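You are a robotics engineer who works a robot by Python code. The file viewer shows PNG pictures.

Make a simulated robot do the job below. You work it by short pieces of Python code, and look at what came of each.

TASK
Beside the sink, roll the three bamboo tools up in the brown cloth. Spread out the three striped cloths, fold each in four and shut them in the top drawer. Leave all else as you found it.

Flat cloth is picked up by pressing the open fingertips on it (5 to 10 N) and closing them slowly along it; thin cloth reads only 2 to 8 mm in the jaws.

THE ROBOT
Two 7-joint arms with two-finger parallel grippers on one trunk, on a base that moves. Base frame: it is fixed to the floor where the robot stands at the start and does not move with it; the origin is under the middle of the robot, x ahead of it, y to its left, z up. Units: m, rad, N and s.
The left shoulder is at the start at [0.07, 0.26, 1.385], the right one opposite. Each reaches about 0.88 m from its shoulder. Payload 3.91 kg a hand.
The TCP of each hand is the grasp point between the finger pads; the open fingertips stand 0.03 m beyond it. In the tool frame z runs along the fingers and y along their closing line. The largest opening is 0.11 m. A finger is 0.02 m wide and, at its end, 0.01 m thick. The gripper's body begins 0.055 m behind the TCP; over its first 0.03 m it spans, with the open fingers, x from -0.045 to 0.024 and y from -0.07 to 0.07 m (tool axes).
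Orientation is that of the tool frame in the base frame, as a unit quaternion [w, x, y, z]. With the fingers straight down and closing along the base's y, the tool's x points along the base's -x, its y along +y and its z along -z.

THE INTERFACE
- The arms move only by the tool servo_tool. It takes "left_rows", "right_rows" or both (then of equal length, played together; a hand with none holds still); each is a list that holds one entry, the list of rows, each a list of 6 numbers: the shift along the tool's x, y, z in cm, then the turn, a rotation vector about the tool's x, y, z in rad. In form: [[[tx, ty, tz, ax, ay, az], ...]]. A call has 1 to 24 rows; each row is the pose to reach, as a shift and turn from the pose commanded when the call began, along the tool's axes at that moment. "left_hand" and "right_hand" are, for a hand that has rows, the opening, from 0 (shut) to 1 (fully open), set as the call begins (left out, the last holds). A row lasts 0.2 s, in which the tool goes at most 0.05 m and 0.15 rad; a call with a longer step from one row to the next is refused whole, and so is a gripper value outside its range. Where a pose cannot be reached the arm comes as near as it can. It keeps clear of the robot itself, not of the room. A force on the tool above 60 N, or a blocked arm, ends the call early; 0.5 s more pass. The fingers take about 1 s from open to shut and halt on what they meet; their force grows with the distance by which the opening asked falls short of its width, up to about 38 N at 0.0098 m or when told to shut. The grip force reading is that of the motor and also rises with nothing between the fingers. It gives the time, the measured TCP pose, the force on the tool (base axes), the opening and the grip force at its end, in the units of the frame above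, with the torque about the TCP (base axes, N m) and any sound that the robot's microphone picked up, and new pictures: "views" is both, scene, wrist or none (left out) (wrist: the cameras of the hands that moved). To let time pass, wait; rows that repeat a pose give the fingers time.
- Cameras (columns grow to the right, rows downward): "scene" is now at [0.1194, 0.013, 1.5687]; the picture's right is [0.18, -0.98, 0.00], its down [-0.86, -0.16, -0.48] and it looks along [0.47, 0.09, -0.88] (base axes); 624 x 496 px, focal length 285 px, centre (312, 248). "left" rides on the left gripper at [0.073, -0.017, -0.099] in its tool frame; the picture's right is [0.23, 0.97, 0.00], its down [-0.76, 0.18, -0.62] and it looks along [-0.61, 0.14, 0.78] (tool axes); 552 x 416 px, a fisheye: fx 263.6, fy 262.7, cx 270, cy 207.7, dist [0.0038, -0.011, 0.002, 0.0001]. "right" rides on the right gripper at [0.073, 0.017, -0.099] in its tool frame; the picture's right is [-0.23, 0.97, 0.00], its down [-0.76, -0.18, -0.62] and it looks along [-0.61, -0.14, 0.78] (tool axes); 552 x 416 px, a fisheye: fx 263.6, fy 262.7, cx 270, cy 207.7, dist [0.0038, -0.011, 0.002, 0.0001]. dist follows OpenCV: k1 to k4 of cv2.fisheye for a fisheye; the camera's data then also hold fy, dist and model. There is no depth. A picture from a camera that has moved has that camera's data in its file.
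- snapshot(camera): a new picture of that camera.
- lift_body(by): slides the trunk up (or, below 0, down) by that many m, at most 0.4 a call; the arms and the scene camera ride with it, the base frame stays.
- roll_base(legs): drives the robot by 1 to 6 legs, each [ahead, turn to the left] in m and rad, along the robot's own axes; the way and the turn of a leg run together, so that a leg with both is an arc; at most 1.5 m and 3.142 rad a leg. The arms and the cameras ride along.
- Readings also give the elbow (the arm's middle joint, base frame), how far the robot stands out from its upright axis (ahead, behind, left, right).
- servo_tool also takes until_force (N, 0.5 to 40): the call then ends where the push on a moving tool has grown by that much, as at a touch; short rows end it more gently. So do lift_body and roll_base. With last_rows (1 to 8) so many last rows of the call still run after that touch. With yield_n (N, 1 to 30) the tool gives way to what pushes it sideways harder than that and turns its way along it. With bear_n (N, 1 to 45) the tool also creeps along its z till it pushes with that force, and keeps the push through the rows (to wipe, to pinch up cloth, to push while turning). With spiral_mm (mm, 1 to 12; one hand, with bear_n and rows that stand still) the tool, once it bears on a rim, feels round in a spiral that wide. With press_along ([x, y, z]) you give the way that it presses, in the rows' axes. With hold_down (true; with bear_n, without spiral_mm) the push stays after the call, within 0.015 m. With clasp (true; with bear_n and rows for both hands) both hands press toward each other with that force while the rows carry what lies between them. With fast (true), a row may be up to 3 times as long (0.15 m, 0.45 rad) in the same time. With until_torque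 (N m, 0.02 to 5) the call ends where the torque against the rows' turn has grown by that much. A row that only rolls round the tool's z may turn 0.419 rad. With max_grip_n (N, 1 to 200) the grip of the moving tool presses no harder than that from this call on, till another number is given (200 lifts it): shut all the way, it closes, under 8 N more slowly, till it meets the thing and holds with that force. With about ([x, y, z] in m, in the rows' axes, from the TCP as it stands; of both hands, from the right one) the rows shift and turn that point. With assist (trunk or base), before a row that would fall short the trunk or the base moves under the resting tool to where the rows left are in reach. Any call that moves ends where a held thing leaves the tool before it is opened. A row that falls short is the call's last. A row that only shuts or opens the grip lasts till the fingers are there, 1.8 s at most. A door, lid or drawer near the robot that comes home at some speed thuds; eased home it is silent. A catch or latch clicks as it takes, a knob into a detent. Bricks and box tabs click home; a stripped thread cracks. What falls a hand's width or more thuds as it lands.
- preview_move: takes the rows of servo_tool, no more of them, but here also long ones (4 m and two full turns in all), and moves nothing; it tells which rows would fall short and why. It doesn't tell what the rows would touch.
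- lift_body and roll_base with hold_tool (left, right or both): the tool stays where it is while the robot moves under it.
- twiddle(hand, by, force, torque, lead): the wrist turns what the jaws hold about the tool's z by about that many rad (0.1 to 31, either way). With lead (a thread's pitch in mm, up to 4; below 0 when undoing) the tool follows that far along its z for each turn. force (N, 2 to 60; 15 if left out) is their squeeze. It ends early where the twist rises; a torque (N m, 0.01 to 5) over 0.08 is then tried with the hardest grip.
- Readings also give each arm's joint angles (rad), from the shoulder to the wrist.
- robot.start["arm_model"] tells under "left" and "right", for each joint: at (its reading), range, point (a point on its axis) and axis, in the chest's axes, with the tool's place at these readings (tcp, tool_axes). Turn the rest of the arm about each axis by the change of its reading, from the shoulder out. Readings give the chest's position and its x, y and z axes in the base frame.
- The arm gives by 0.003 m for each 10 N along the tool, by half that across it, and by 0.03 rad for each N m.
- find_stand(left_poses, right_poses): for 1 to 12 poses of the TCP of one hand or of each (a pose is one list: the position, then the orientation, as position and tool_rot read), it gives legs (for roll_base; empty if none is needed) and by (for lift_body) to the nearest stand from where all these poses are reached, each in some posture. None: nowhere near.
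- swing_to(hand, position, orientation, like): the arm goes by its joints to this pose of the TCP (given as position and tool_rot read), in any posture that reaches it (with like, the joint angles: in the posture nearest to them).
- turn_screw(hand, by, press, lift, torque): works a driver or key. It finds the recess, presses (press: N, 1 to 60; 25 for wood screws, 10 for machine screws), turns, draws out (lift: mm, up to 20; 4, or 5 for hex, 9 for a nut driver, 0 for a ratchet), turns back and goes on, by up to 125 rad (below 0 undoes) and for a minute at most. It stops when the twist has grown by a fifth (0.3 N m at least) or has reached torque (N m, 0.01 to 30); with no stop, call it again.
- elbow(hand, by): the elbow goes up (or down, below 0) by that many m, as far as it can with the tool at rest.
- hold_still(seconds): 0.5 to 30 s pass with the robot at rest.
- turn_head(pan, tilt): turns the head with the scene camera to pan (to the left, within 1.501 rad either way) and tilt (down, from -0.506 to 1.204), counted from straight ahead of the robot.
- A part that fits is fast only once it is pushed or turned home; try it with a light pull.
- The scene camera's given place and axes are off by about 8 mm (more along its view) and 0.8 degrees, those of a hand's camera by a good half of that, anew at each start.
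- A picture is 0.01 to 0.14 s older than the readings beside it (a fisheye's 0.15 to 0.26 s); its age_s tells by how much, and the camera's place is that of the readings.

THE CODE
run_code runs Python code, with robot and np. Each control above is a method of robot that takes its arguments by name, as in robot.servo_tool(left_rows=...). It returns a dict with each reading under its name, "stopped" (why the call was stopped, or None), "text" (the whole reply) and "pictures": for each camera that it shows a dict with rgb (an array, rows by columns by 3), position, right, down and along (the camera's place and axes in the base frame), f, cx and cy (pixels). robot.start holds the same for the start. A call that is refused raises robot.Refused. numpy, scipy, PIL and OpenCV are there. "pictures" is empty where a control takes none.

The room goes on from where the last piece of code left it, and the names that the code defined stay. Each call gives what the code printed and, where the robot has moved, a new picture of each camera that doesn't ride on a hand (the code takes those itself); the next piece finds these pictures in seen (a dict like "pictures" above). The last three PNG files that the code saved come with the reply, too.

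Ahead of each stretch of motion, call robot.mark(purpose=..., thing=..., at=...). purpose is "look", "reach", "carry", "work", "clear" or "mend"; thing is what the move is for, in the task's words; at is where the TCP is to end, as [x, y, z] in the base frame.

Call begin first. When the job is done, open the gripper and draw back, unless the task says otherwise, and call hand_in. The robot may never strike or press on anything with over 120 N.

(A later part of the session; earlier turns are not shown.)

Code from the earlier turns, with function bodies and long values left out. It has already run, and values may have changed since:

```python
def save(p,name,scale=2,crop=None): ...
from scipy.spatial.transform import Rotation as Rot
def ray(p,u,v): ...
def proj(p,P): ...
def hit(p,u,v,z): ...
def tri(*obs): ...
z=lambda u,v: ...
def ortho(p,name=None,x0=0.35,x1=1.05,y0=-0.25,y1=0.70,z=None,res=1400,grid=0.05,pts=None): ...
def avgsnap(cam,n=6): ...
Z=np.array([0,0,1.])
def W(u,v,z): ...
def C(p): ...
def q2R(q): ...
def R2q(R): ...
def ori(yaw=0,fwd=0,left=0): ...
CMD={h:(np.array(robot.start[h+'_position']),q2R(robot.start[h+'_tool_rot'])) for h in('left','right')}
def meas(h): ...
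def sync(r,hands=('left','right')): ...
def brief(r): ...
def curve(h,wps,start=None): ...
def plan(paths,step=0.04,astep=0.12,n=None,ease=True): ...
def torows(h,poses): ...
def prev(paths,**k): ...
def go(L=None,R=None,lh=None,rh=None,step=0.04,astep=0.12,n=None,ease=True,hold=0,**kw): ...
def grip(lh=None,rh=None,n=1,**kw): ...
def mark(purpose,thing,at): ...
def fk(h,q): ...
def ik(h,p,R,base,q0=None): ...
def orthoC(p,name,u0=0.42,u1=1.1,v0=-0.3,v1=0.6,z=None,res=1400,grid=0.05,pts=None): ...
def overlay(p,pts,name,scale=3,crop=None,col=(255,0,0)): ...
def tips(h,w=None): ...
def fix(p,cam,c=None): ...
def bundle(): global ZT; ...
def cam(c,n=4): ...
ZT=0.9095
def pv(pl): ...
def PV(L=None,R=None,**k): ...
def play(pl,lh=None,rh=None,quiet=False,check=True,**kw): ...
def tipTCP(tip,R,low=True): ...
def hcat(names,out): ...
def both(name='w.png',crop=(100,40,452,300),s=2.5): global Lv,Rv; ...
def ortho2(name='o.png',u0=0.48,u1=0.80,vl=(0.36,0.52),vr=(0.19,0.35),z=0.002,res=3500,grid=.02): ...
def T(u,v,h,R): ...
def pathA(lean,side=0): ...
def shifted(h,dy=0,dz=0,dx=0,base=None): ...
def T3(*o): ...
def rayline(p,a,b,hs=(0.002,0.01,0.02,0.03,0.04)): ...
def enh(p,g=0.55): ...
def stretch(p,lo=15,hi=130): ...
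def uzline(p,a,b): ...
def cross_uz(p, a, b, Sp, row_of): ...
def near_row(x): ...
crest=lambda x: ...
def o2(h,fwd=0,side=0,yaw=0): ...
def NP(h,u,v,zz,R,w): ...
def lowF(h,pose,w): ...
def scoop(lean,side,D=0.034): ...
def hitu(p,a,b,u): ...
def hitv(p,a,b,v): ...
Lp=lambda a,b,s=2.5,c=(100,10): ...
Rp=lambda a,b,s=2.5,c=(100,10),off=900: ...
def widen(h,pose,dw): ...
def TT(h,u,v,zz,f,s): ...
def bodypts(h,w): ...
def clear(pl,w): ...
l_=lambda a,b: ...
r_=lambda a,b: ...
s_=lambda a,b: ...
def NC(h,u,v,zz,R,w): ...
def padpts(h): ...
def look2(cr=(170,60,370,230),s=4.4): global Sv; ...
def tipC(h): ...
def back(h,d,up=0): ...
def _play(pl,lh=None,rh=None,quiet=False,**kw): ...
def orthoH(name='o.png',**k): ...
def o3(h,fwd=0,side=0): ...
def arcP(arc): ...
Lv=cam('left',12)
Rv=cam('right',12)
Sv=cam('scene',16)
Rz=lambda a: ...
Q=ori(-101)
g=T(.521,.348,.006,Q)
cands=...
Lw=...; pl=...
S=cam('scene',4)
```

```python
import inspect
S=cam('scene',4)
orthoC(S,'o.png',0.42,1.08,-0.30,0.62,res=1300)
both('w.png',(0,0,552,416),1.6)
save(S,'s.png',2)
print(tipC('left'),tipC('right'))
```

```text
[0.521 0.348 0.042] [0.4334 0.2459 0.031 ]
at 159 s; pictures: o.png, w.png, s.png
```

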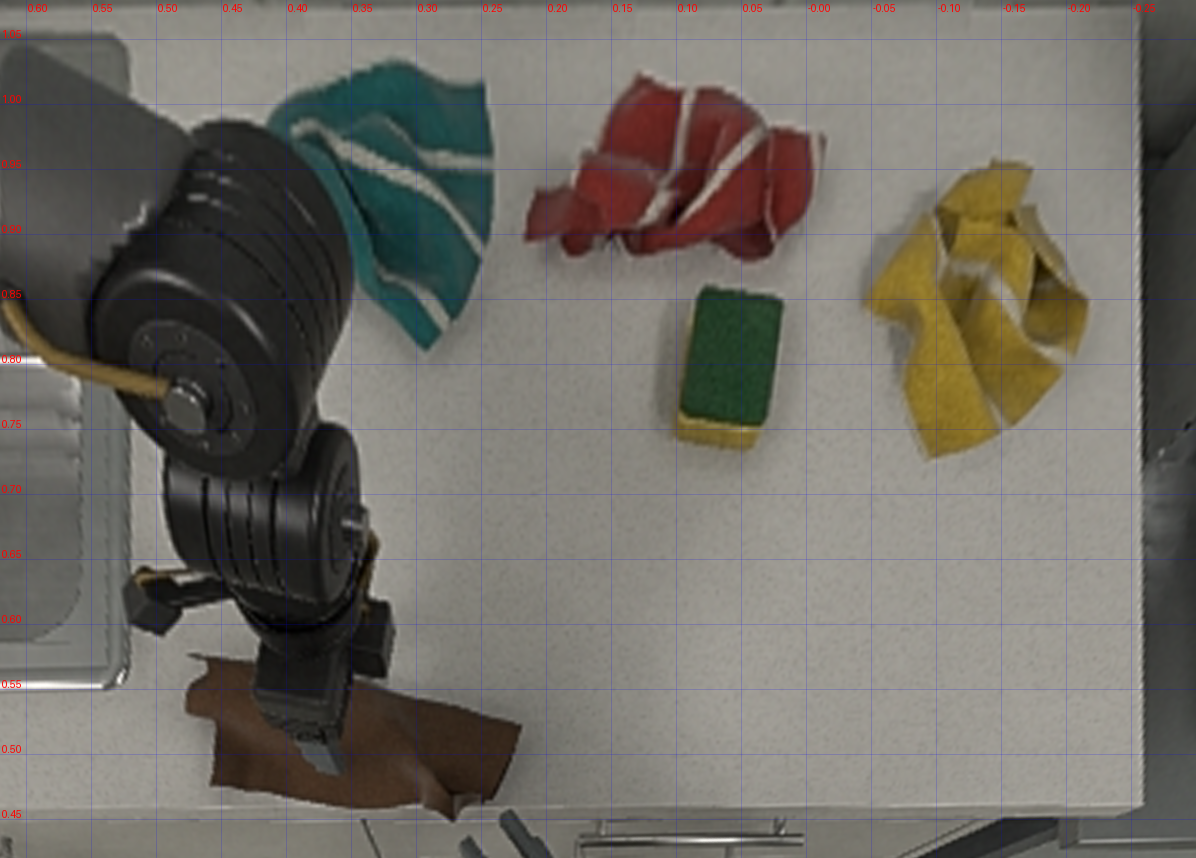

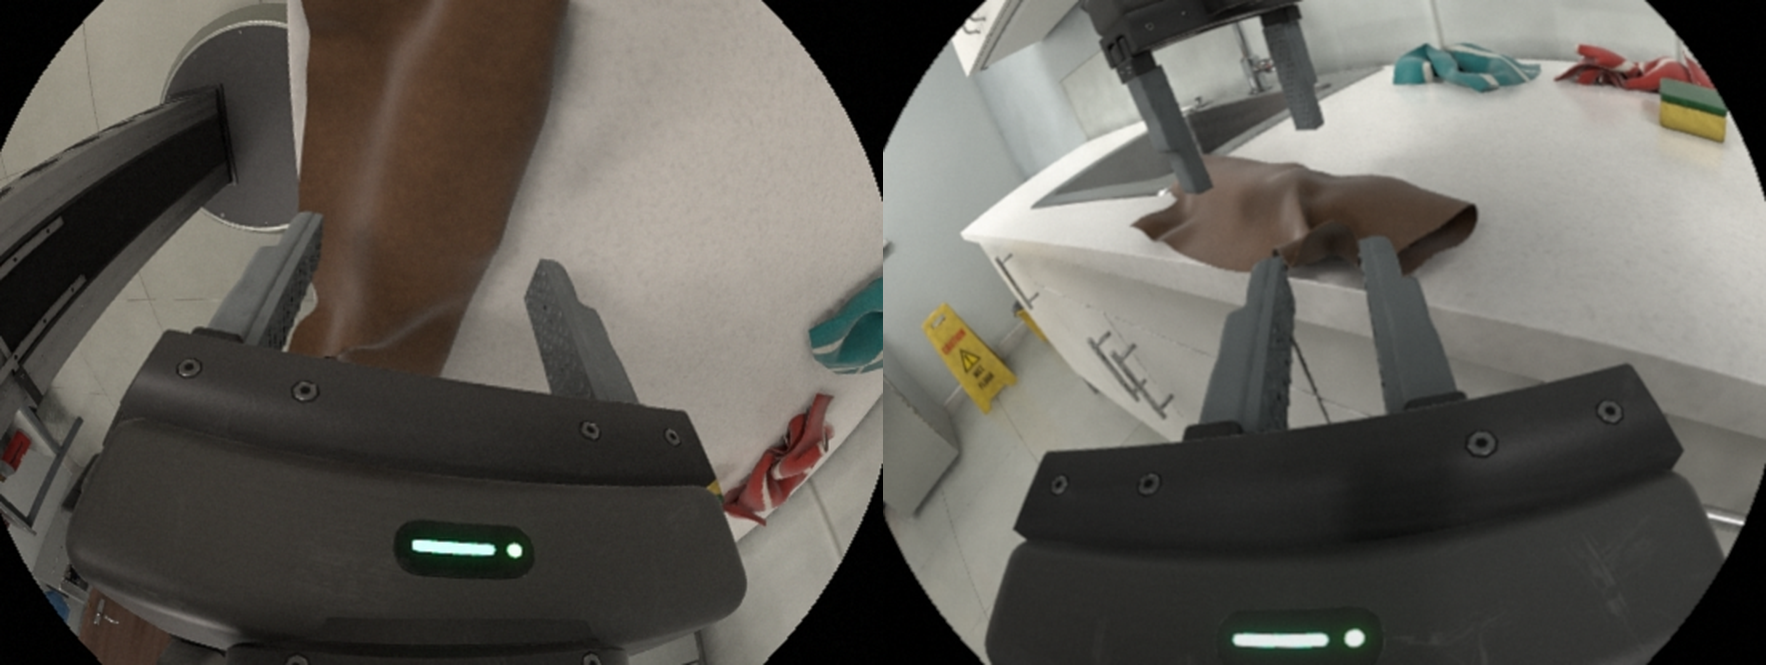

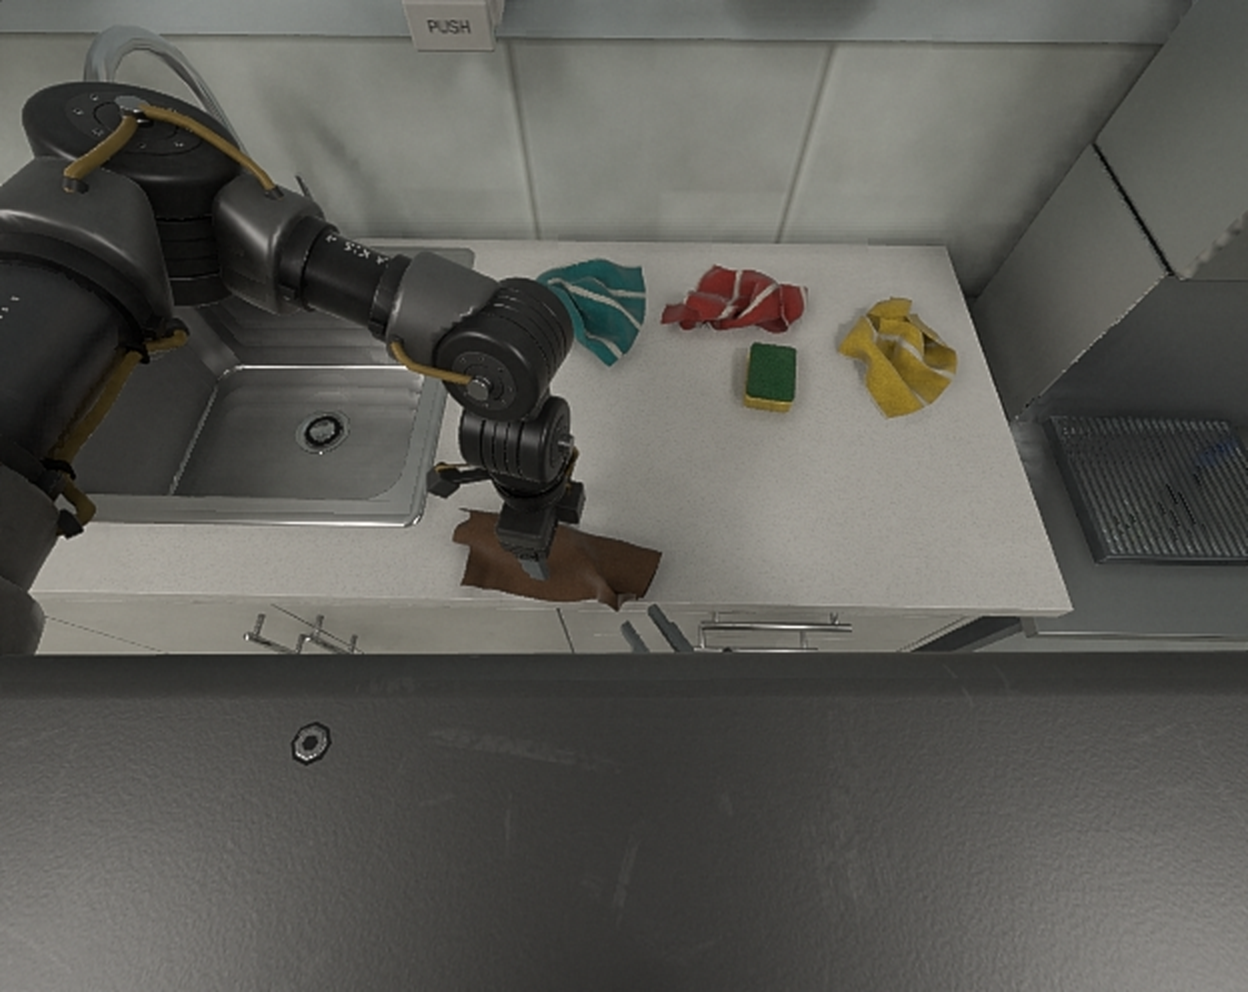

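```python
Q=ori(-101)
tg=T(0.524,0.348,0.005,Q)
mark('reach','brown cloth roll',tg[0])
r=go(L=[tg],step=0.02,until_force=8)
print(tipC('left'))
r=grip(lh=0.0,n=10,check=False,max_grip_n=10)
both('w.png',(0,0,552,416),1.6)
```

```text
t=161.0 stop=None
  l uvz=[0.5234 0.3482 0.9447] F=[0.3 0.1 0.6] w=0.0806 g=0.0 q=[ 1.39  0.17 -2.01  1.95 -1.19 -0.34  1.54]
  r uvz=[0.4091 0.2287 0.9426] F=[ 0.5  0.3 -0.2] w=0.0251 g=0.0 q=[ 0.08  0.44 -1.83  1.87  1.22  0.02 -2.96]
  left joints allow a turn about the tool's z of: [4.712, -1.396]
[0.524 0.348 0.005]
t=165.9 stop=None
  l uvz=[0.5235 0.3477 0.9454] F=[0.4 0.2 3.8] w=0.0445 g=11.2 q=[ 1.39  0.16 -2.01  1.95 -1.19 -0.34  1.54]
  r uvz=[0.4089 0.2286 0.9425] F=[ 0.5  0.2 -0.3] w=0.0251 g=0.1 q=[ 0.08  0.44 -1.83  1.87  1.22  0.02 -2.96]
  left joints allow a turn about the tool's z of: [4.712, -1.396]
at 167 s; pictures: scene, w.png
```

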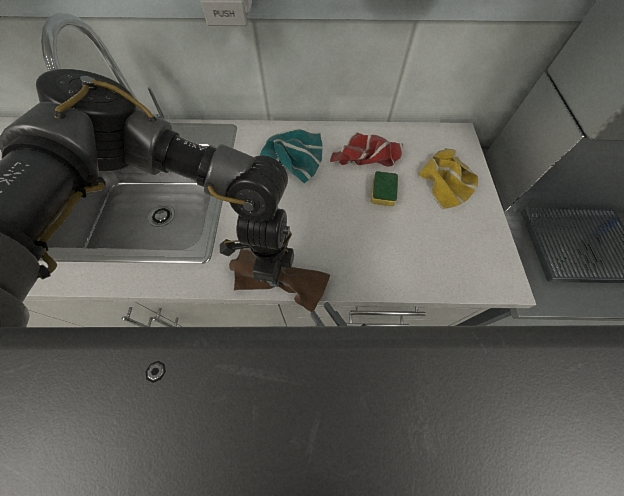

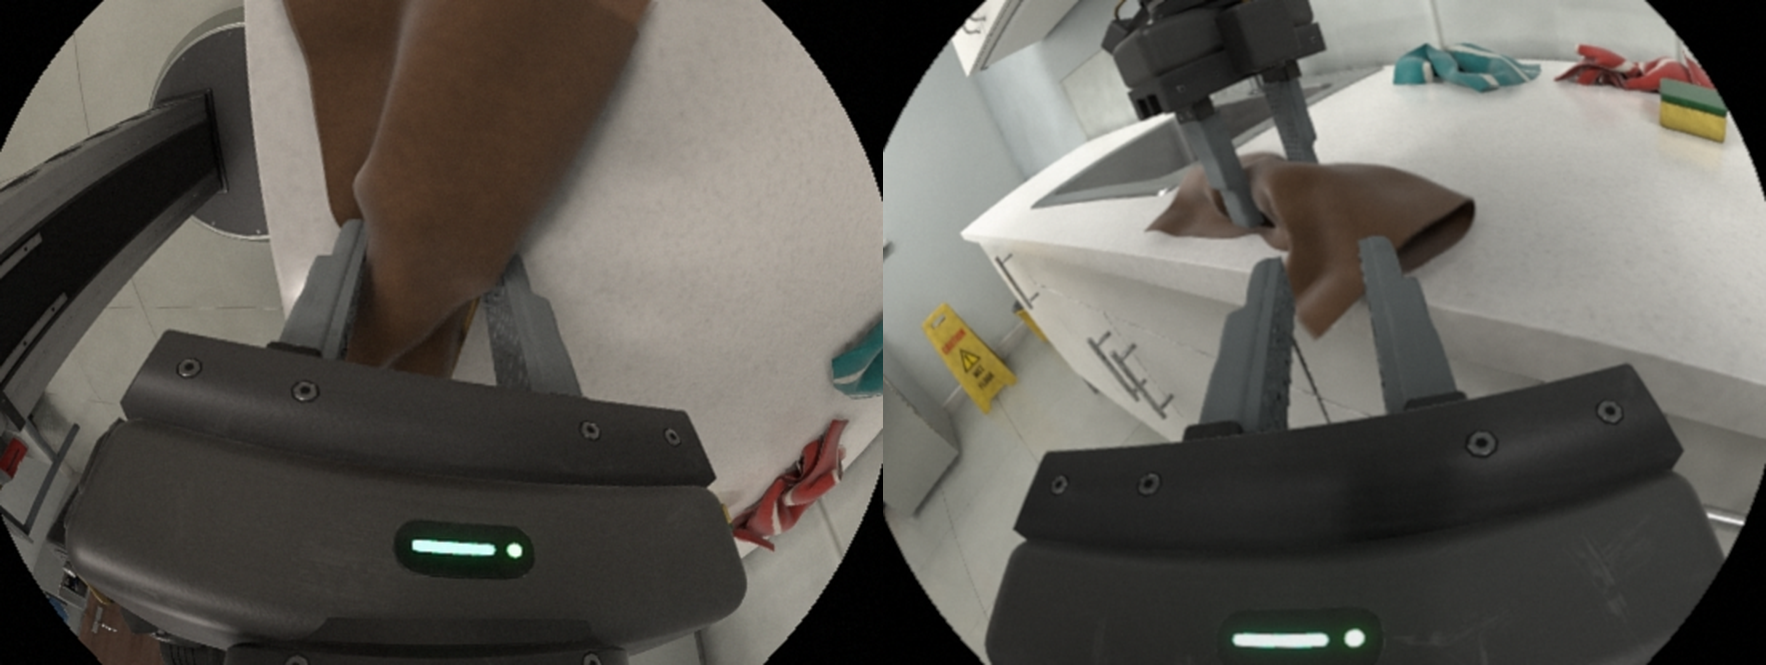

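```python
save(stretch(Lv,10,160),'a.png',4,(170,80,390,260))
save(stretch(Rv,10,160),'b.png',4,(140,60,400,230))
S=cam('scene',4)
orthoC(S,'o.png',0.42,0.66,0.15,0.55,res=3000)
```

```text
at 169 s; pictures: a.png, b.png, o.png
```

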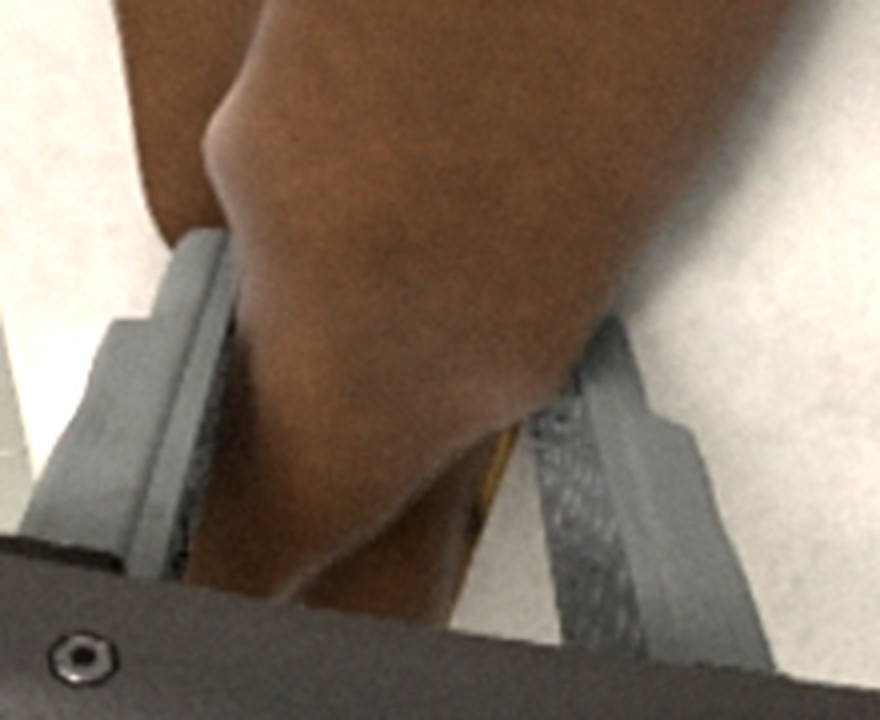

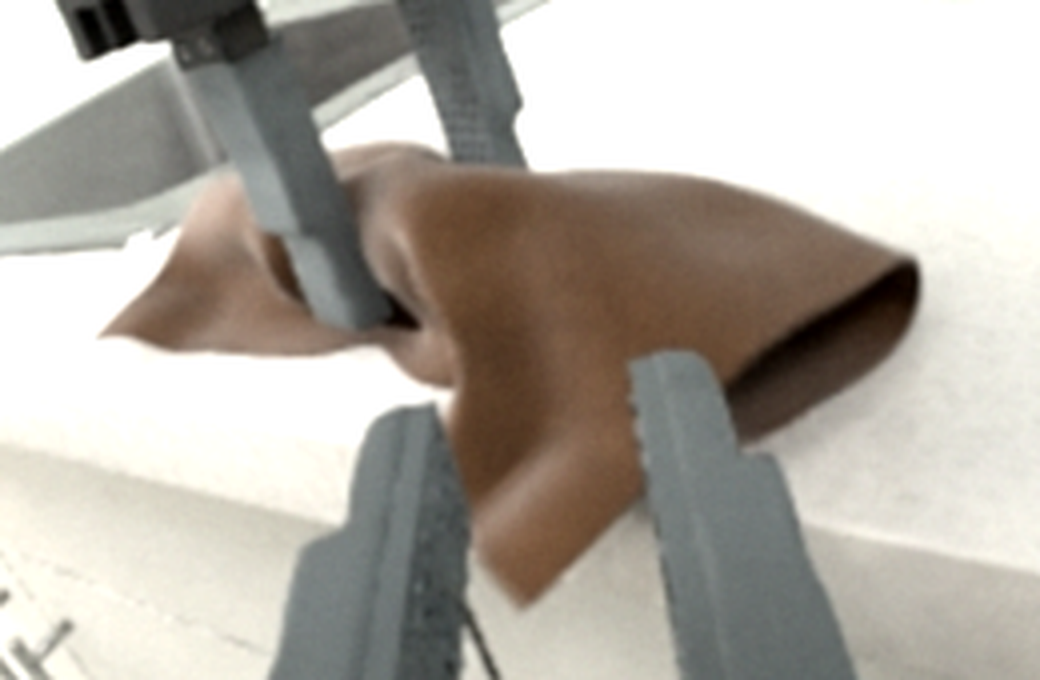

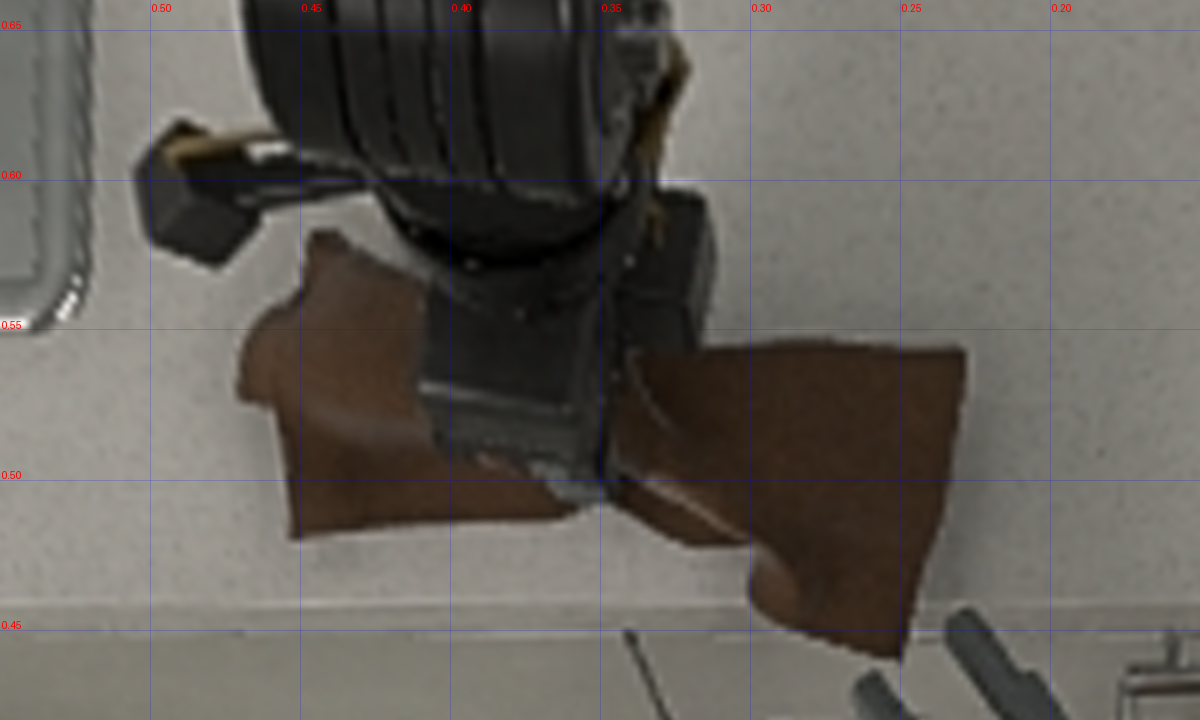

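```python
path=[T(0.528,0.348,0.03,ori(-101)),T(0.56,0.36,0.052,ori(-112)),T(0.63,0.40,0.058,ori(-150)),T(0.675,0.432,0.058,ori(-180))]
pl=plan({'left':path},step=0.02,astep=0.10)
print(len(pl['left']),pv(pl)['text'][:300])
mark('carry','brown cloth roll',W(0.675,0.478,ZT+0.035))
r=play(pl,max_grip_n=12)
both('w.png',(0,0,552,416),1.6)
S=cam('scene',4); save(S,'s.png',4,(170,100,400,320))
```

```text
17 every row is in reach
t=173.1 stop=None
  l uvz=[0.675  0.432  0.9976] F=[ 0.2 -0.  -0.8] w=0.0448 g=9.9 q=[ 1.63  0.3  -2.15  1.61 -1.01  0.04 -0.29]
  r uvz=[0.4093 0.2288 0.9424] F=[0.7 0.1 0.1] w=0.0251 g=0.1 q=[ 0.08  0.44 -1.83  1.87  1.22  0.02 -2.97]
  left joints allow a turn about the tool's z of: [2.793, -3.316]
at 176 s; pictures: scene, w.png, s.png
```

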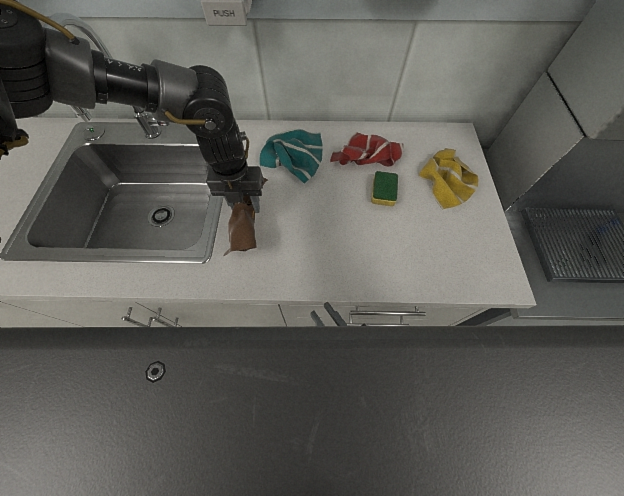

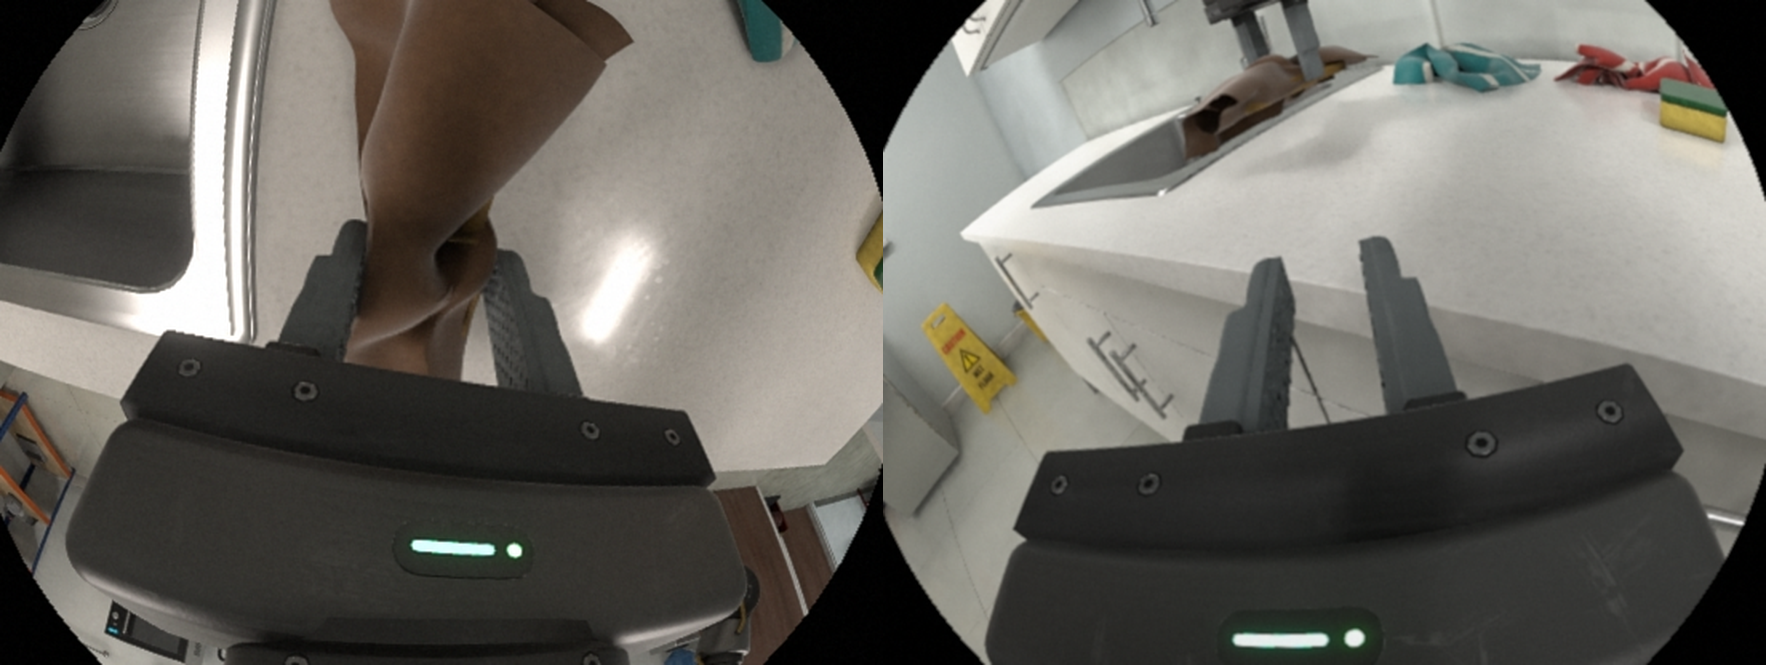

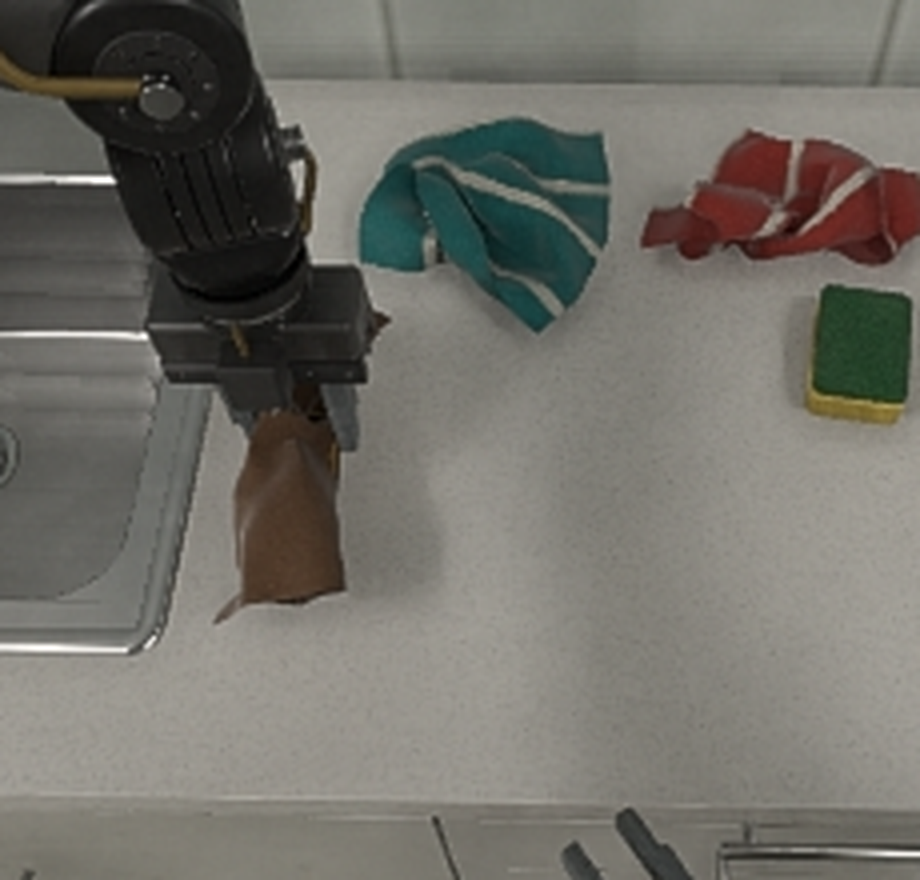

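```python
Rv=cam('right',10);Lv=cam('left',8)
save(stretch(Lv,10,140),'a.png',4.5,(190,20,410,250))
save(stretch(Rv,10,160),'b.png',8,(170,10,330,120))
```

```text
at 182 s; pictures: a.png, b.png
```

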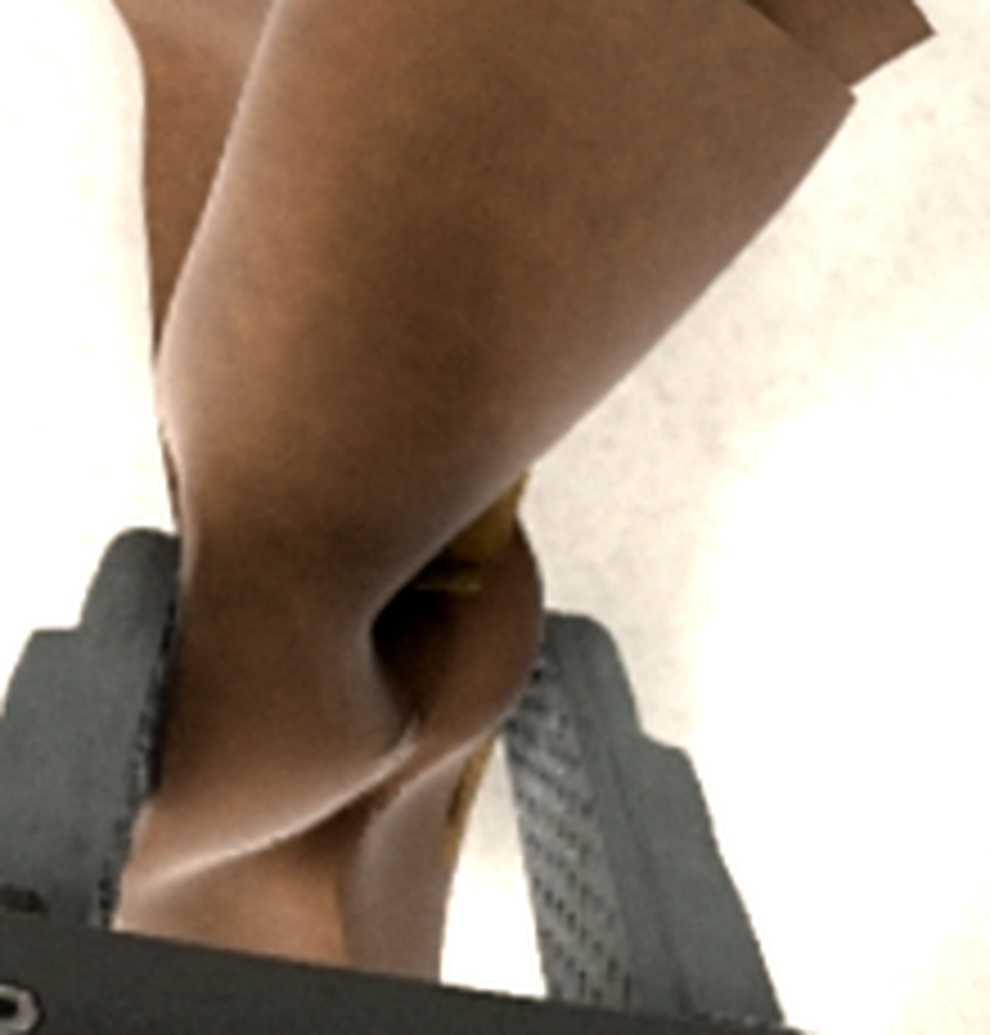

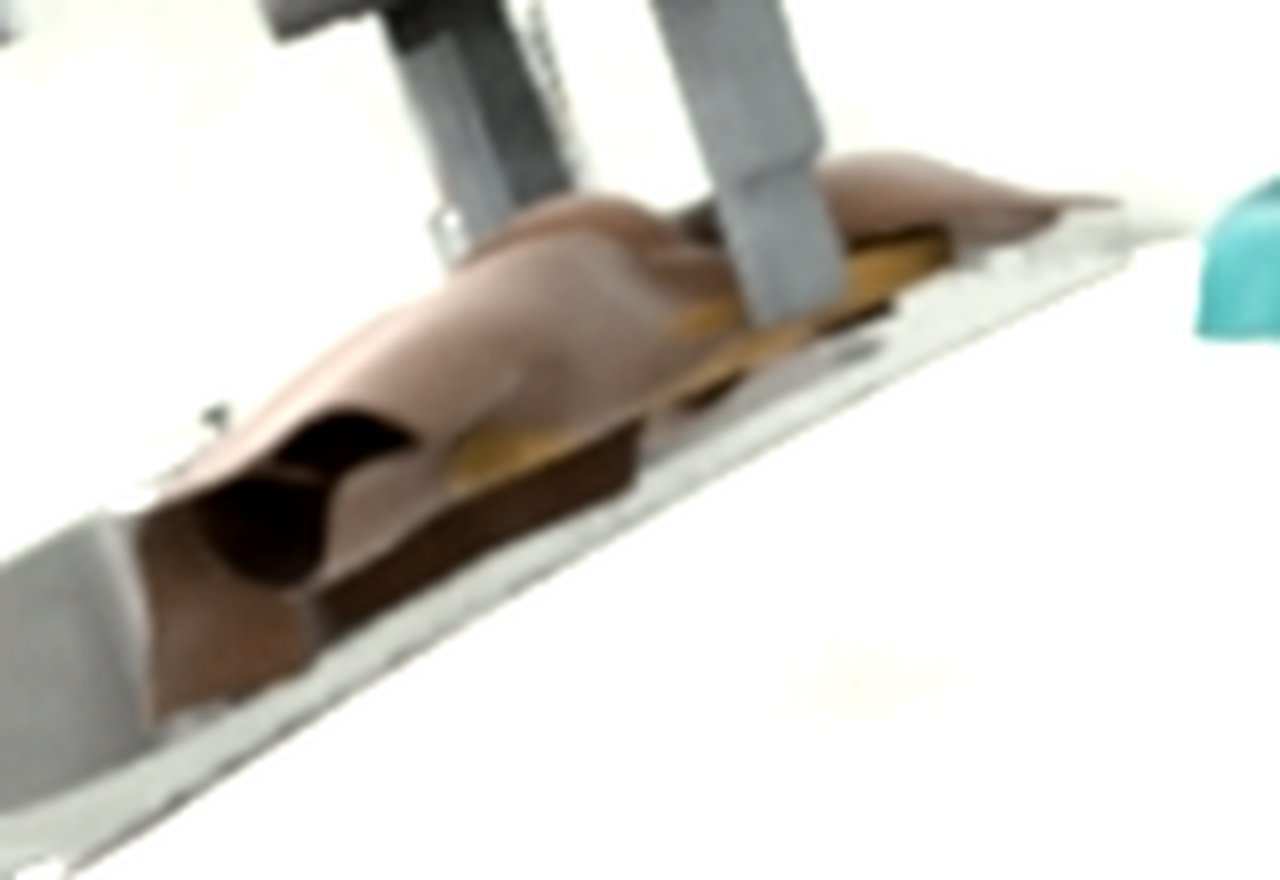

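```python
print(T3((Rv,188.75,100),(S,224.5,255.5)))
S=cam('scene',10); save(stretch(S,10,150),'s.png',9,(210,170,290,270))
```

```text
(array([0.5571, 0.4771, 0.0309]), [0.0012, 0.0012])
at 187 s; pictures: s.png
```

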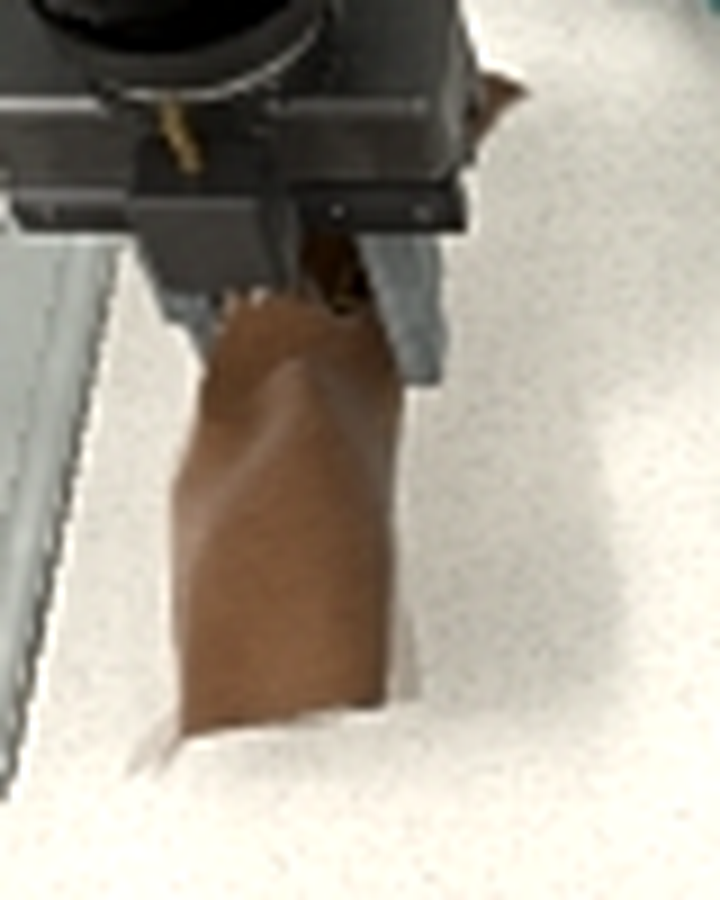

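```python
Rv=cam('right',1);Lv=cam('left',1);S=cam('scene',1)
save(stretch(Lv,10,140),'a.png',3,(150,0,430,250))
save(stretch(Rv,10,160),'b.png',7,(170,10,330,120))
save(stretch(S,10,150),'s.png',8,(210,170,290,270))
```

```text
at 192 s; pictures: a.png, b.png, s.png
```

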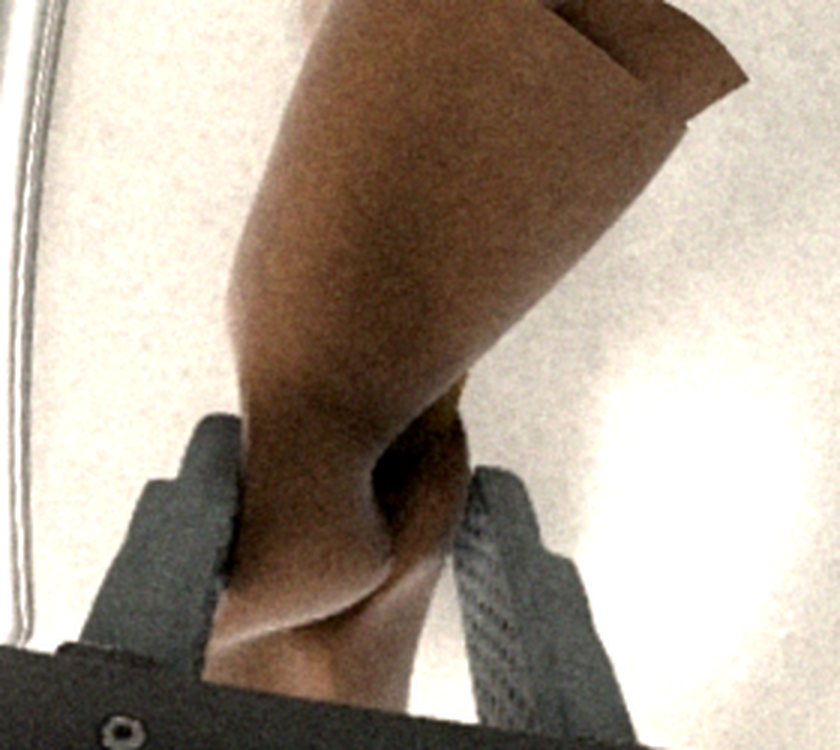

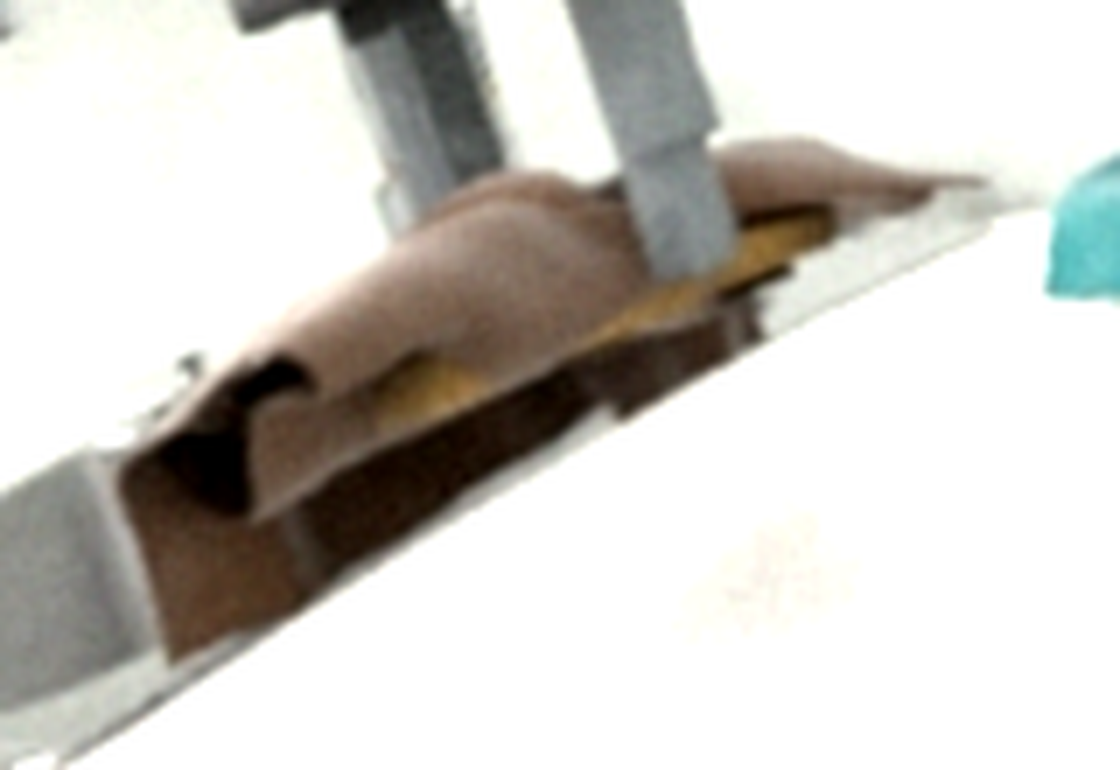

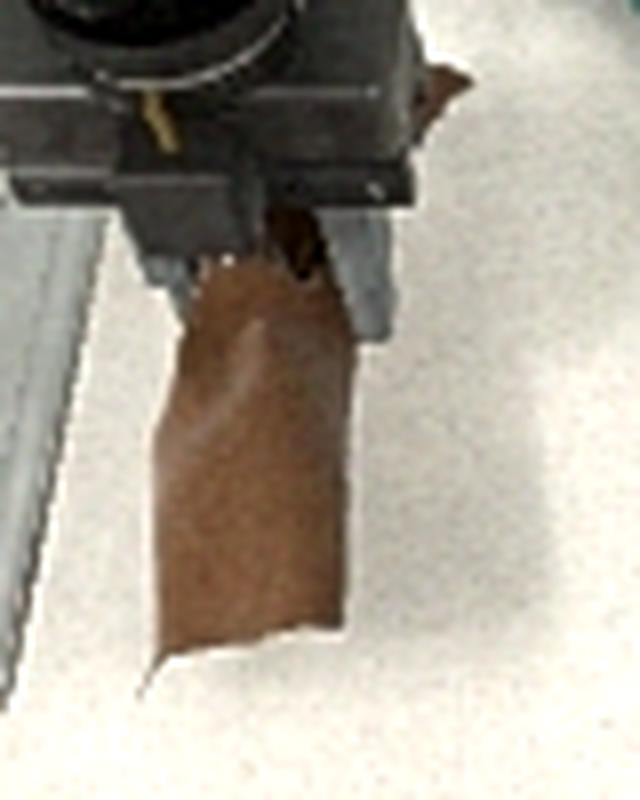

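```python
path=[T(0.675,0.426,0.040,ori(-180,0,-14)),T(0.675,0.440,0.026,ori(-180,0,-16)),T(0.675,0.462,0.015,ori(-180,0,-9)),T(0.675,0.476,0.006,ori(-180,0,0))]
pl=plan({'left':path},step=0.011,astep=0.08)
print(len(pl['left']),clear(pl,0.045))
r=play(pl,until_force=10)
Rv=cam('right',2);Lv=cam('left',2);S=cam('scene',2)
save(stretch(Lv,10,140),'a.png',3,(150,0,430,250))
save(stretch(Rv,10,160),'b.png',7,(170,30,330,140))
save(stretch(S,10,150),'s.png',8,(190,170,280,280))
```

```text
10 {'left': (0.006, 0.0879)}
t=199.4 stop=stopped in row 10 (left hand): the force on the tool changed by as much as was asked; the commanded pose now lies on the row's line, as far along as the tool got
  l uvz=[0.6754 0.4716 0.9547] F=[ 0.3  1.  -0.8] w=0.0395 g=11.8 q=[ 1.54  0.43 -2.17  1.57 -0.85  0.02 -0.46]
  r uvz=[0.409  0.2295 0.9429] F=[0.7 0.5 0. ] w=0.0251 g=0.1 q=[ 0.08  0.44 -1.83  1.86  1.22  0.02 -2.96]
  left joints allow a turn about the tool's z of: [2.618, -3.665]
  stopped in row 10 (left hand): the force on the tool changed by as much as was asked; the commanded pose now lies on the row's line, as far along as the tool got
at 200 s; pictures: scene, a.png, b.png, s.png
```

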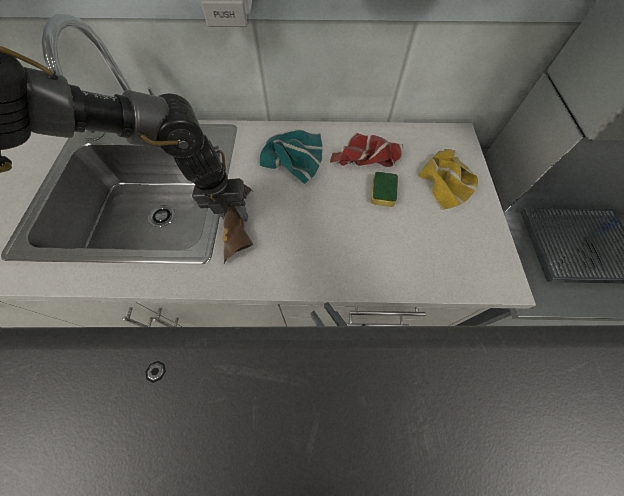

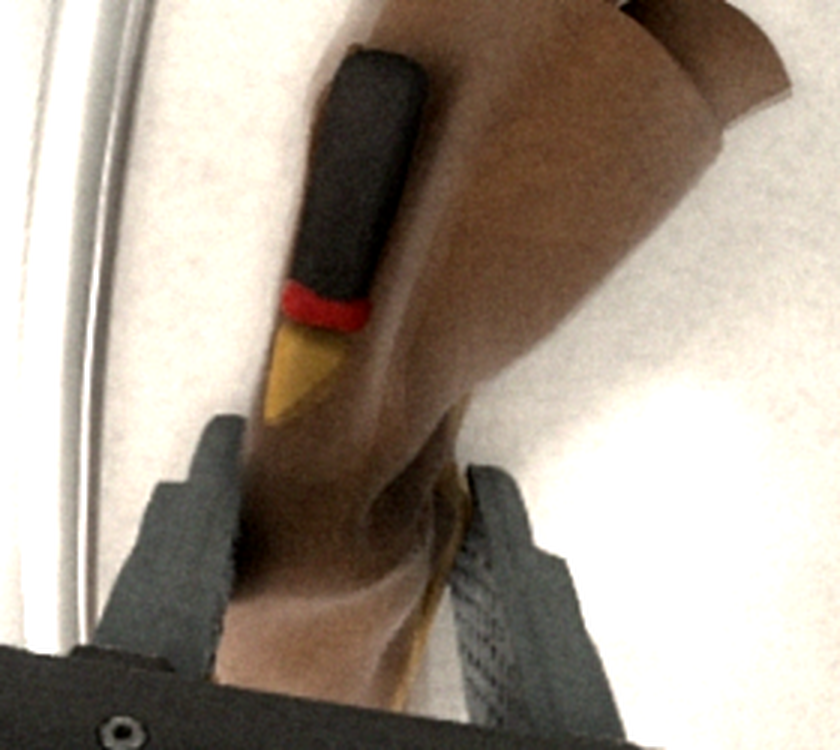

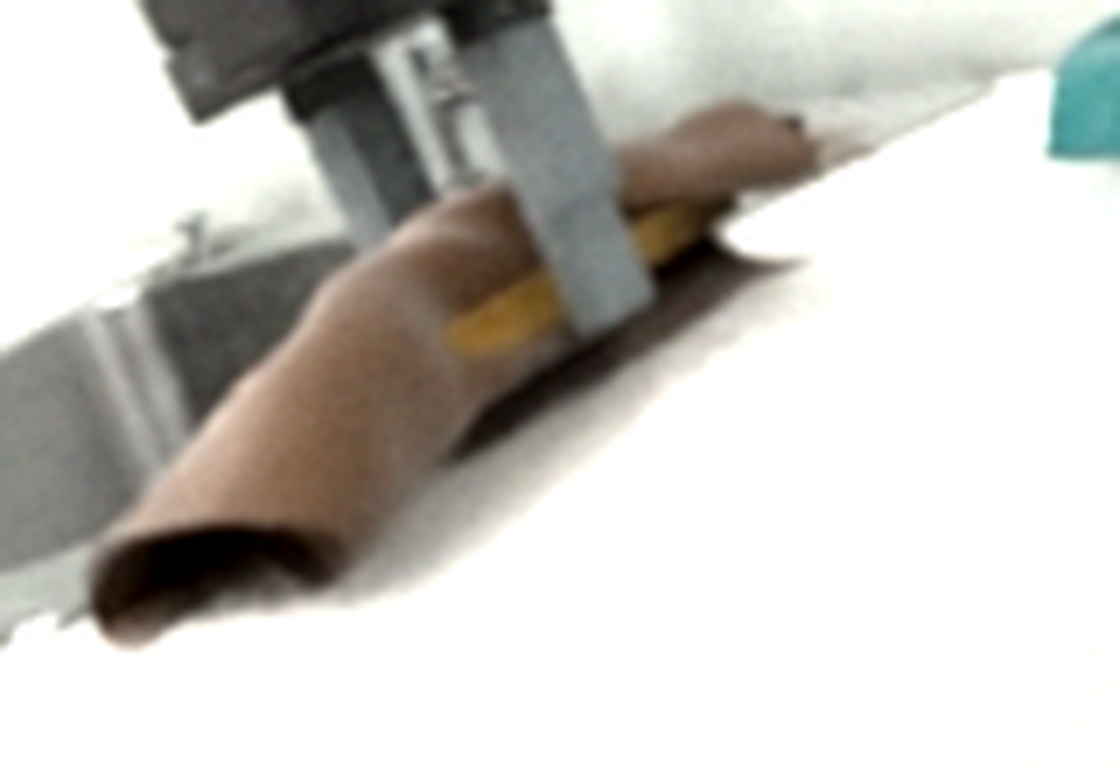

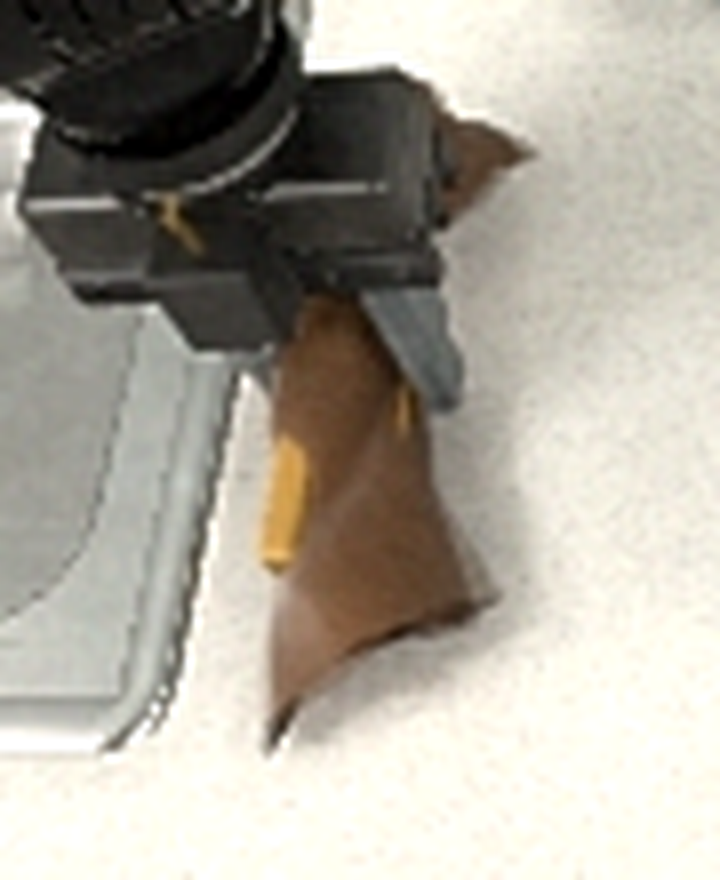

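```python
print(tipC('left'),CMD['left'][0],C(CMD['left'][0]))
Rv=cam('right',2);Lv=cam('left',2);S=cam('scene',2)
save(stretch(Lv,10,140),'a.png',2.2,(100,0,480,260))
save(stretch(Rv,10,160),'b.png',7,(170,30,330,140))
save(stretch(S,10,150),'s.png',8,(190,170,280,280))
```

```text
[0.6754 0.4682 0.0154] [0.6069 0.557  0.9547] [0.6754 0.4716 0.9547]
at 205 s; pictures: a.png, b.png, s.png
```

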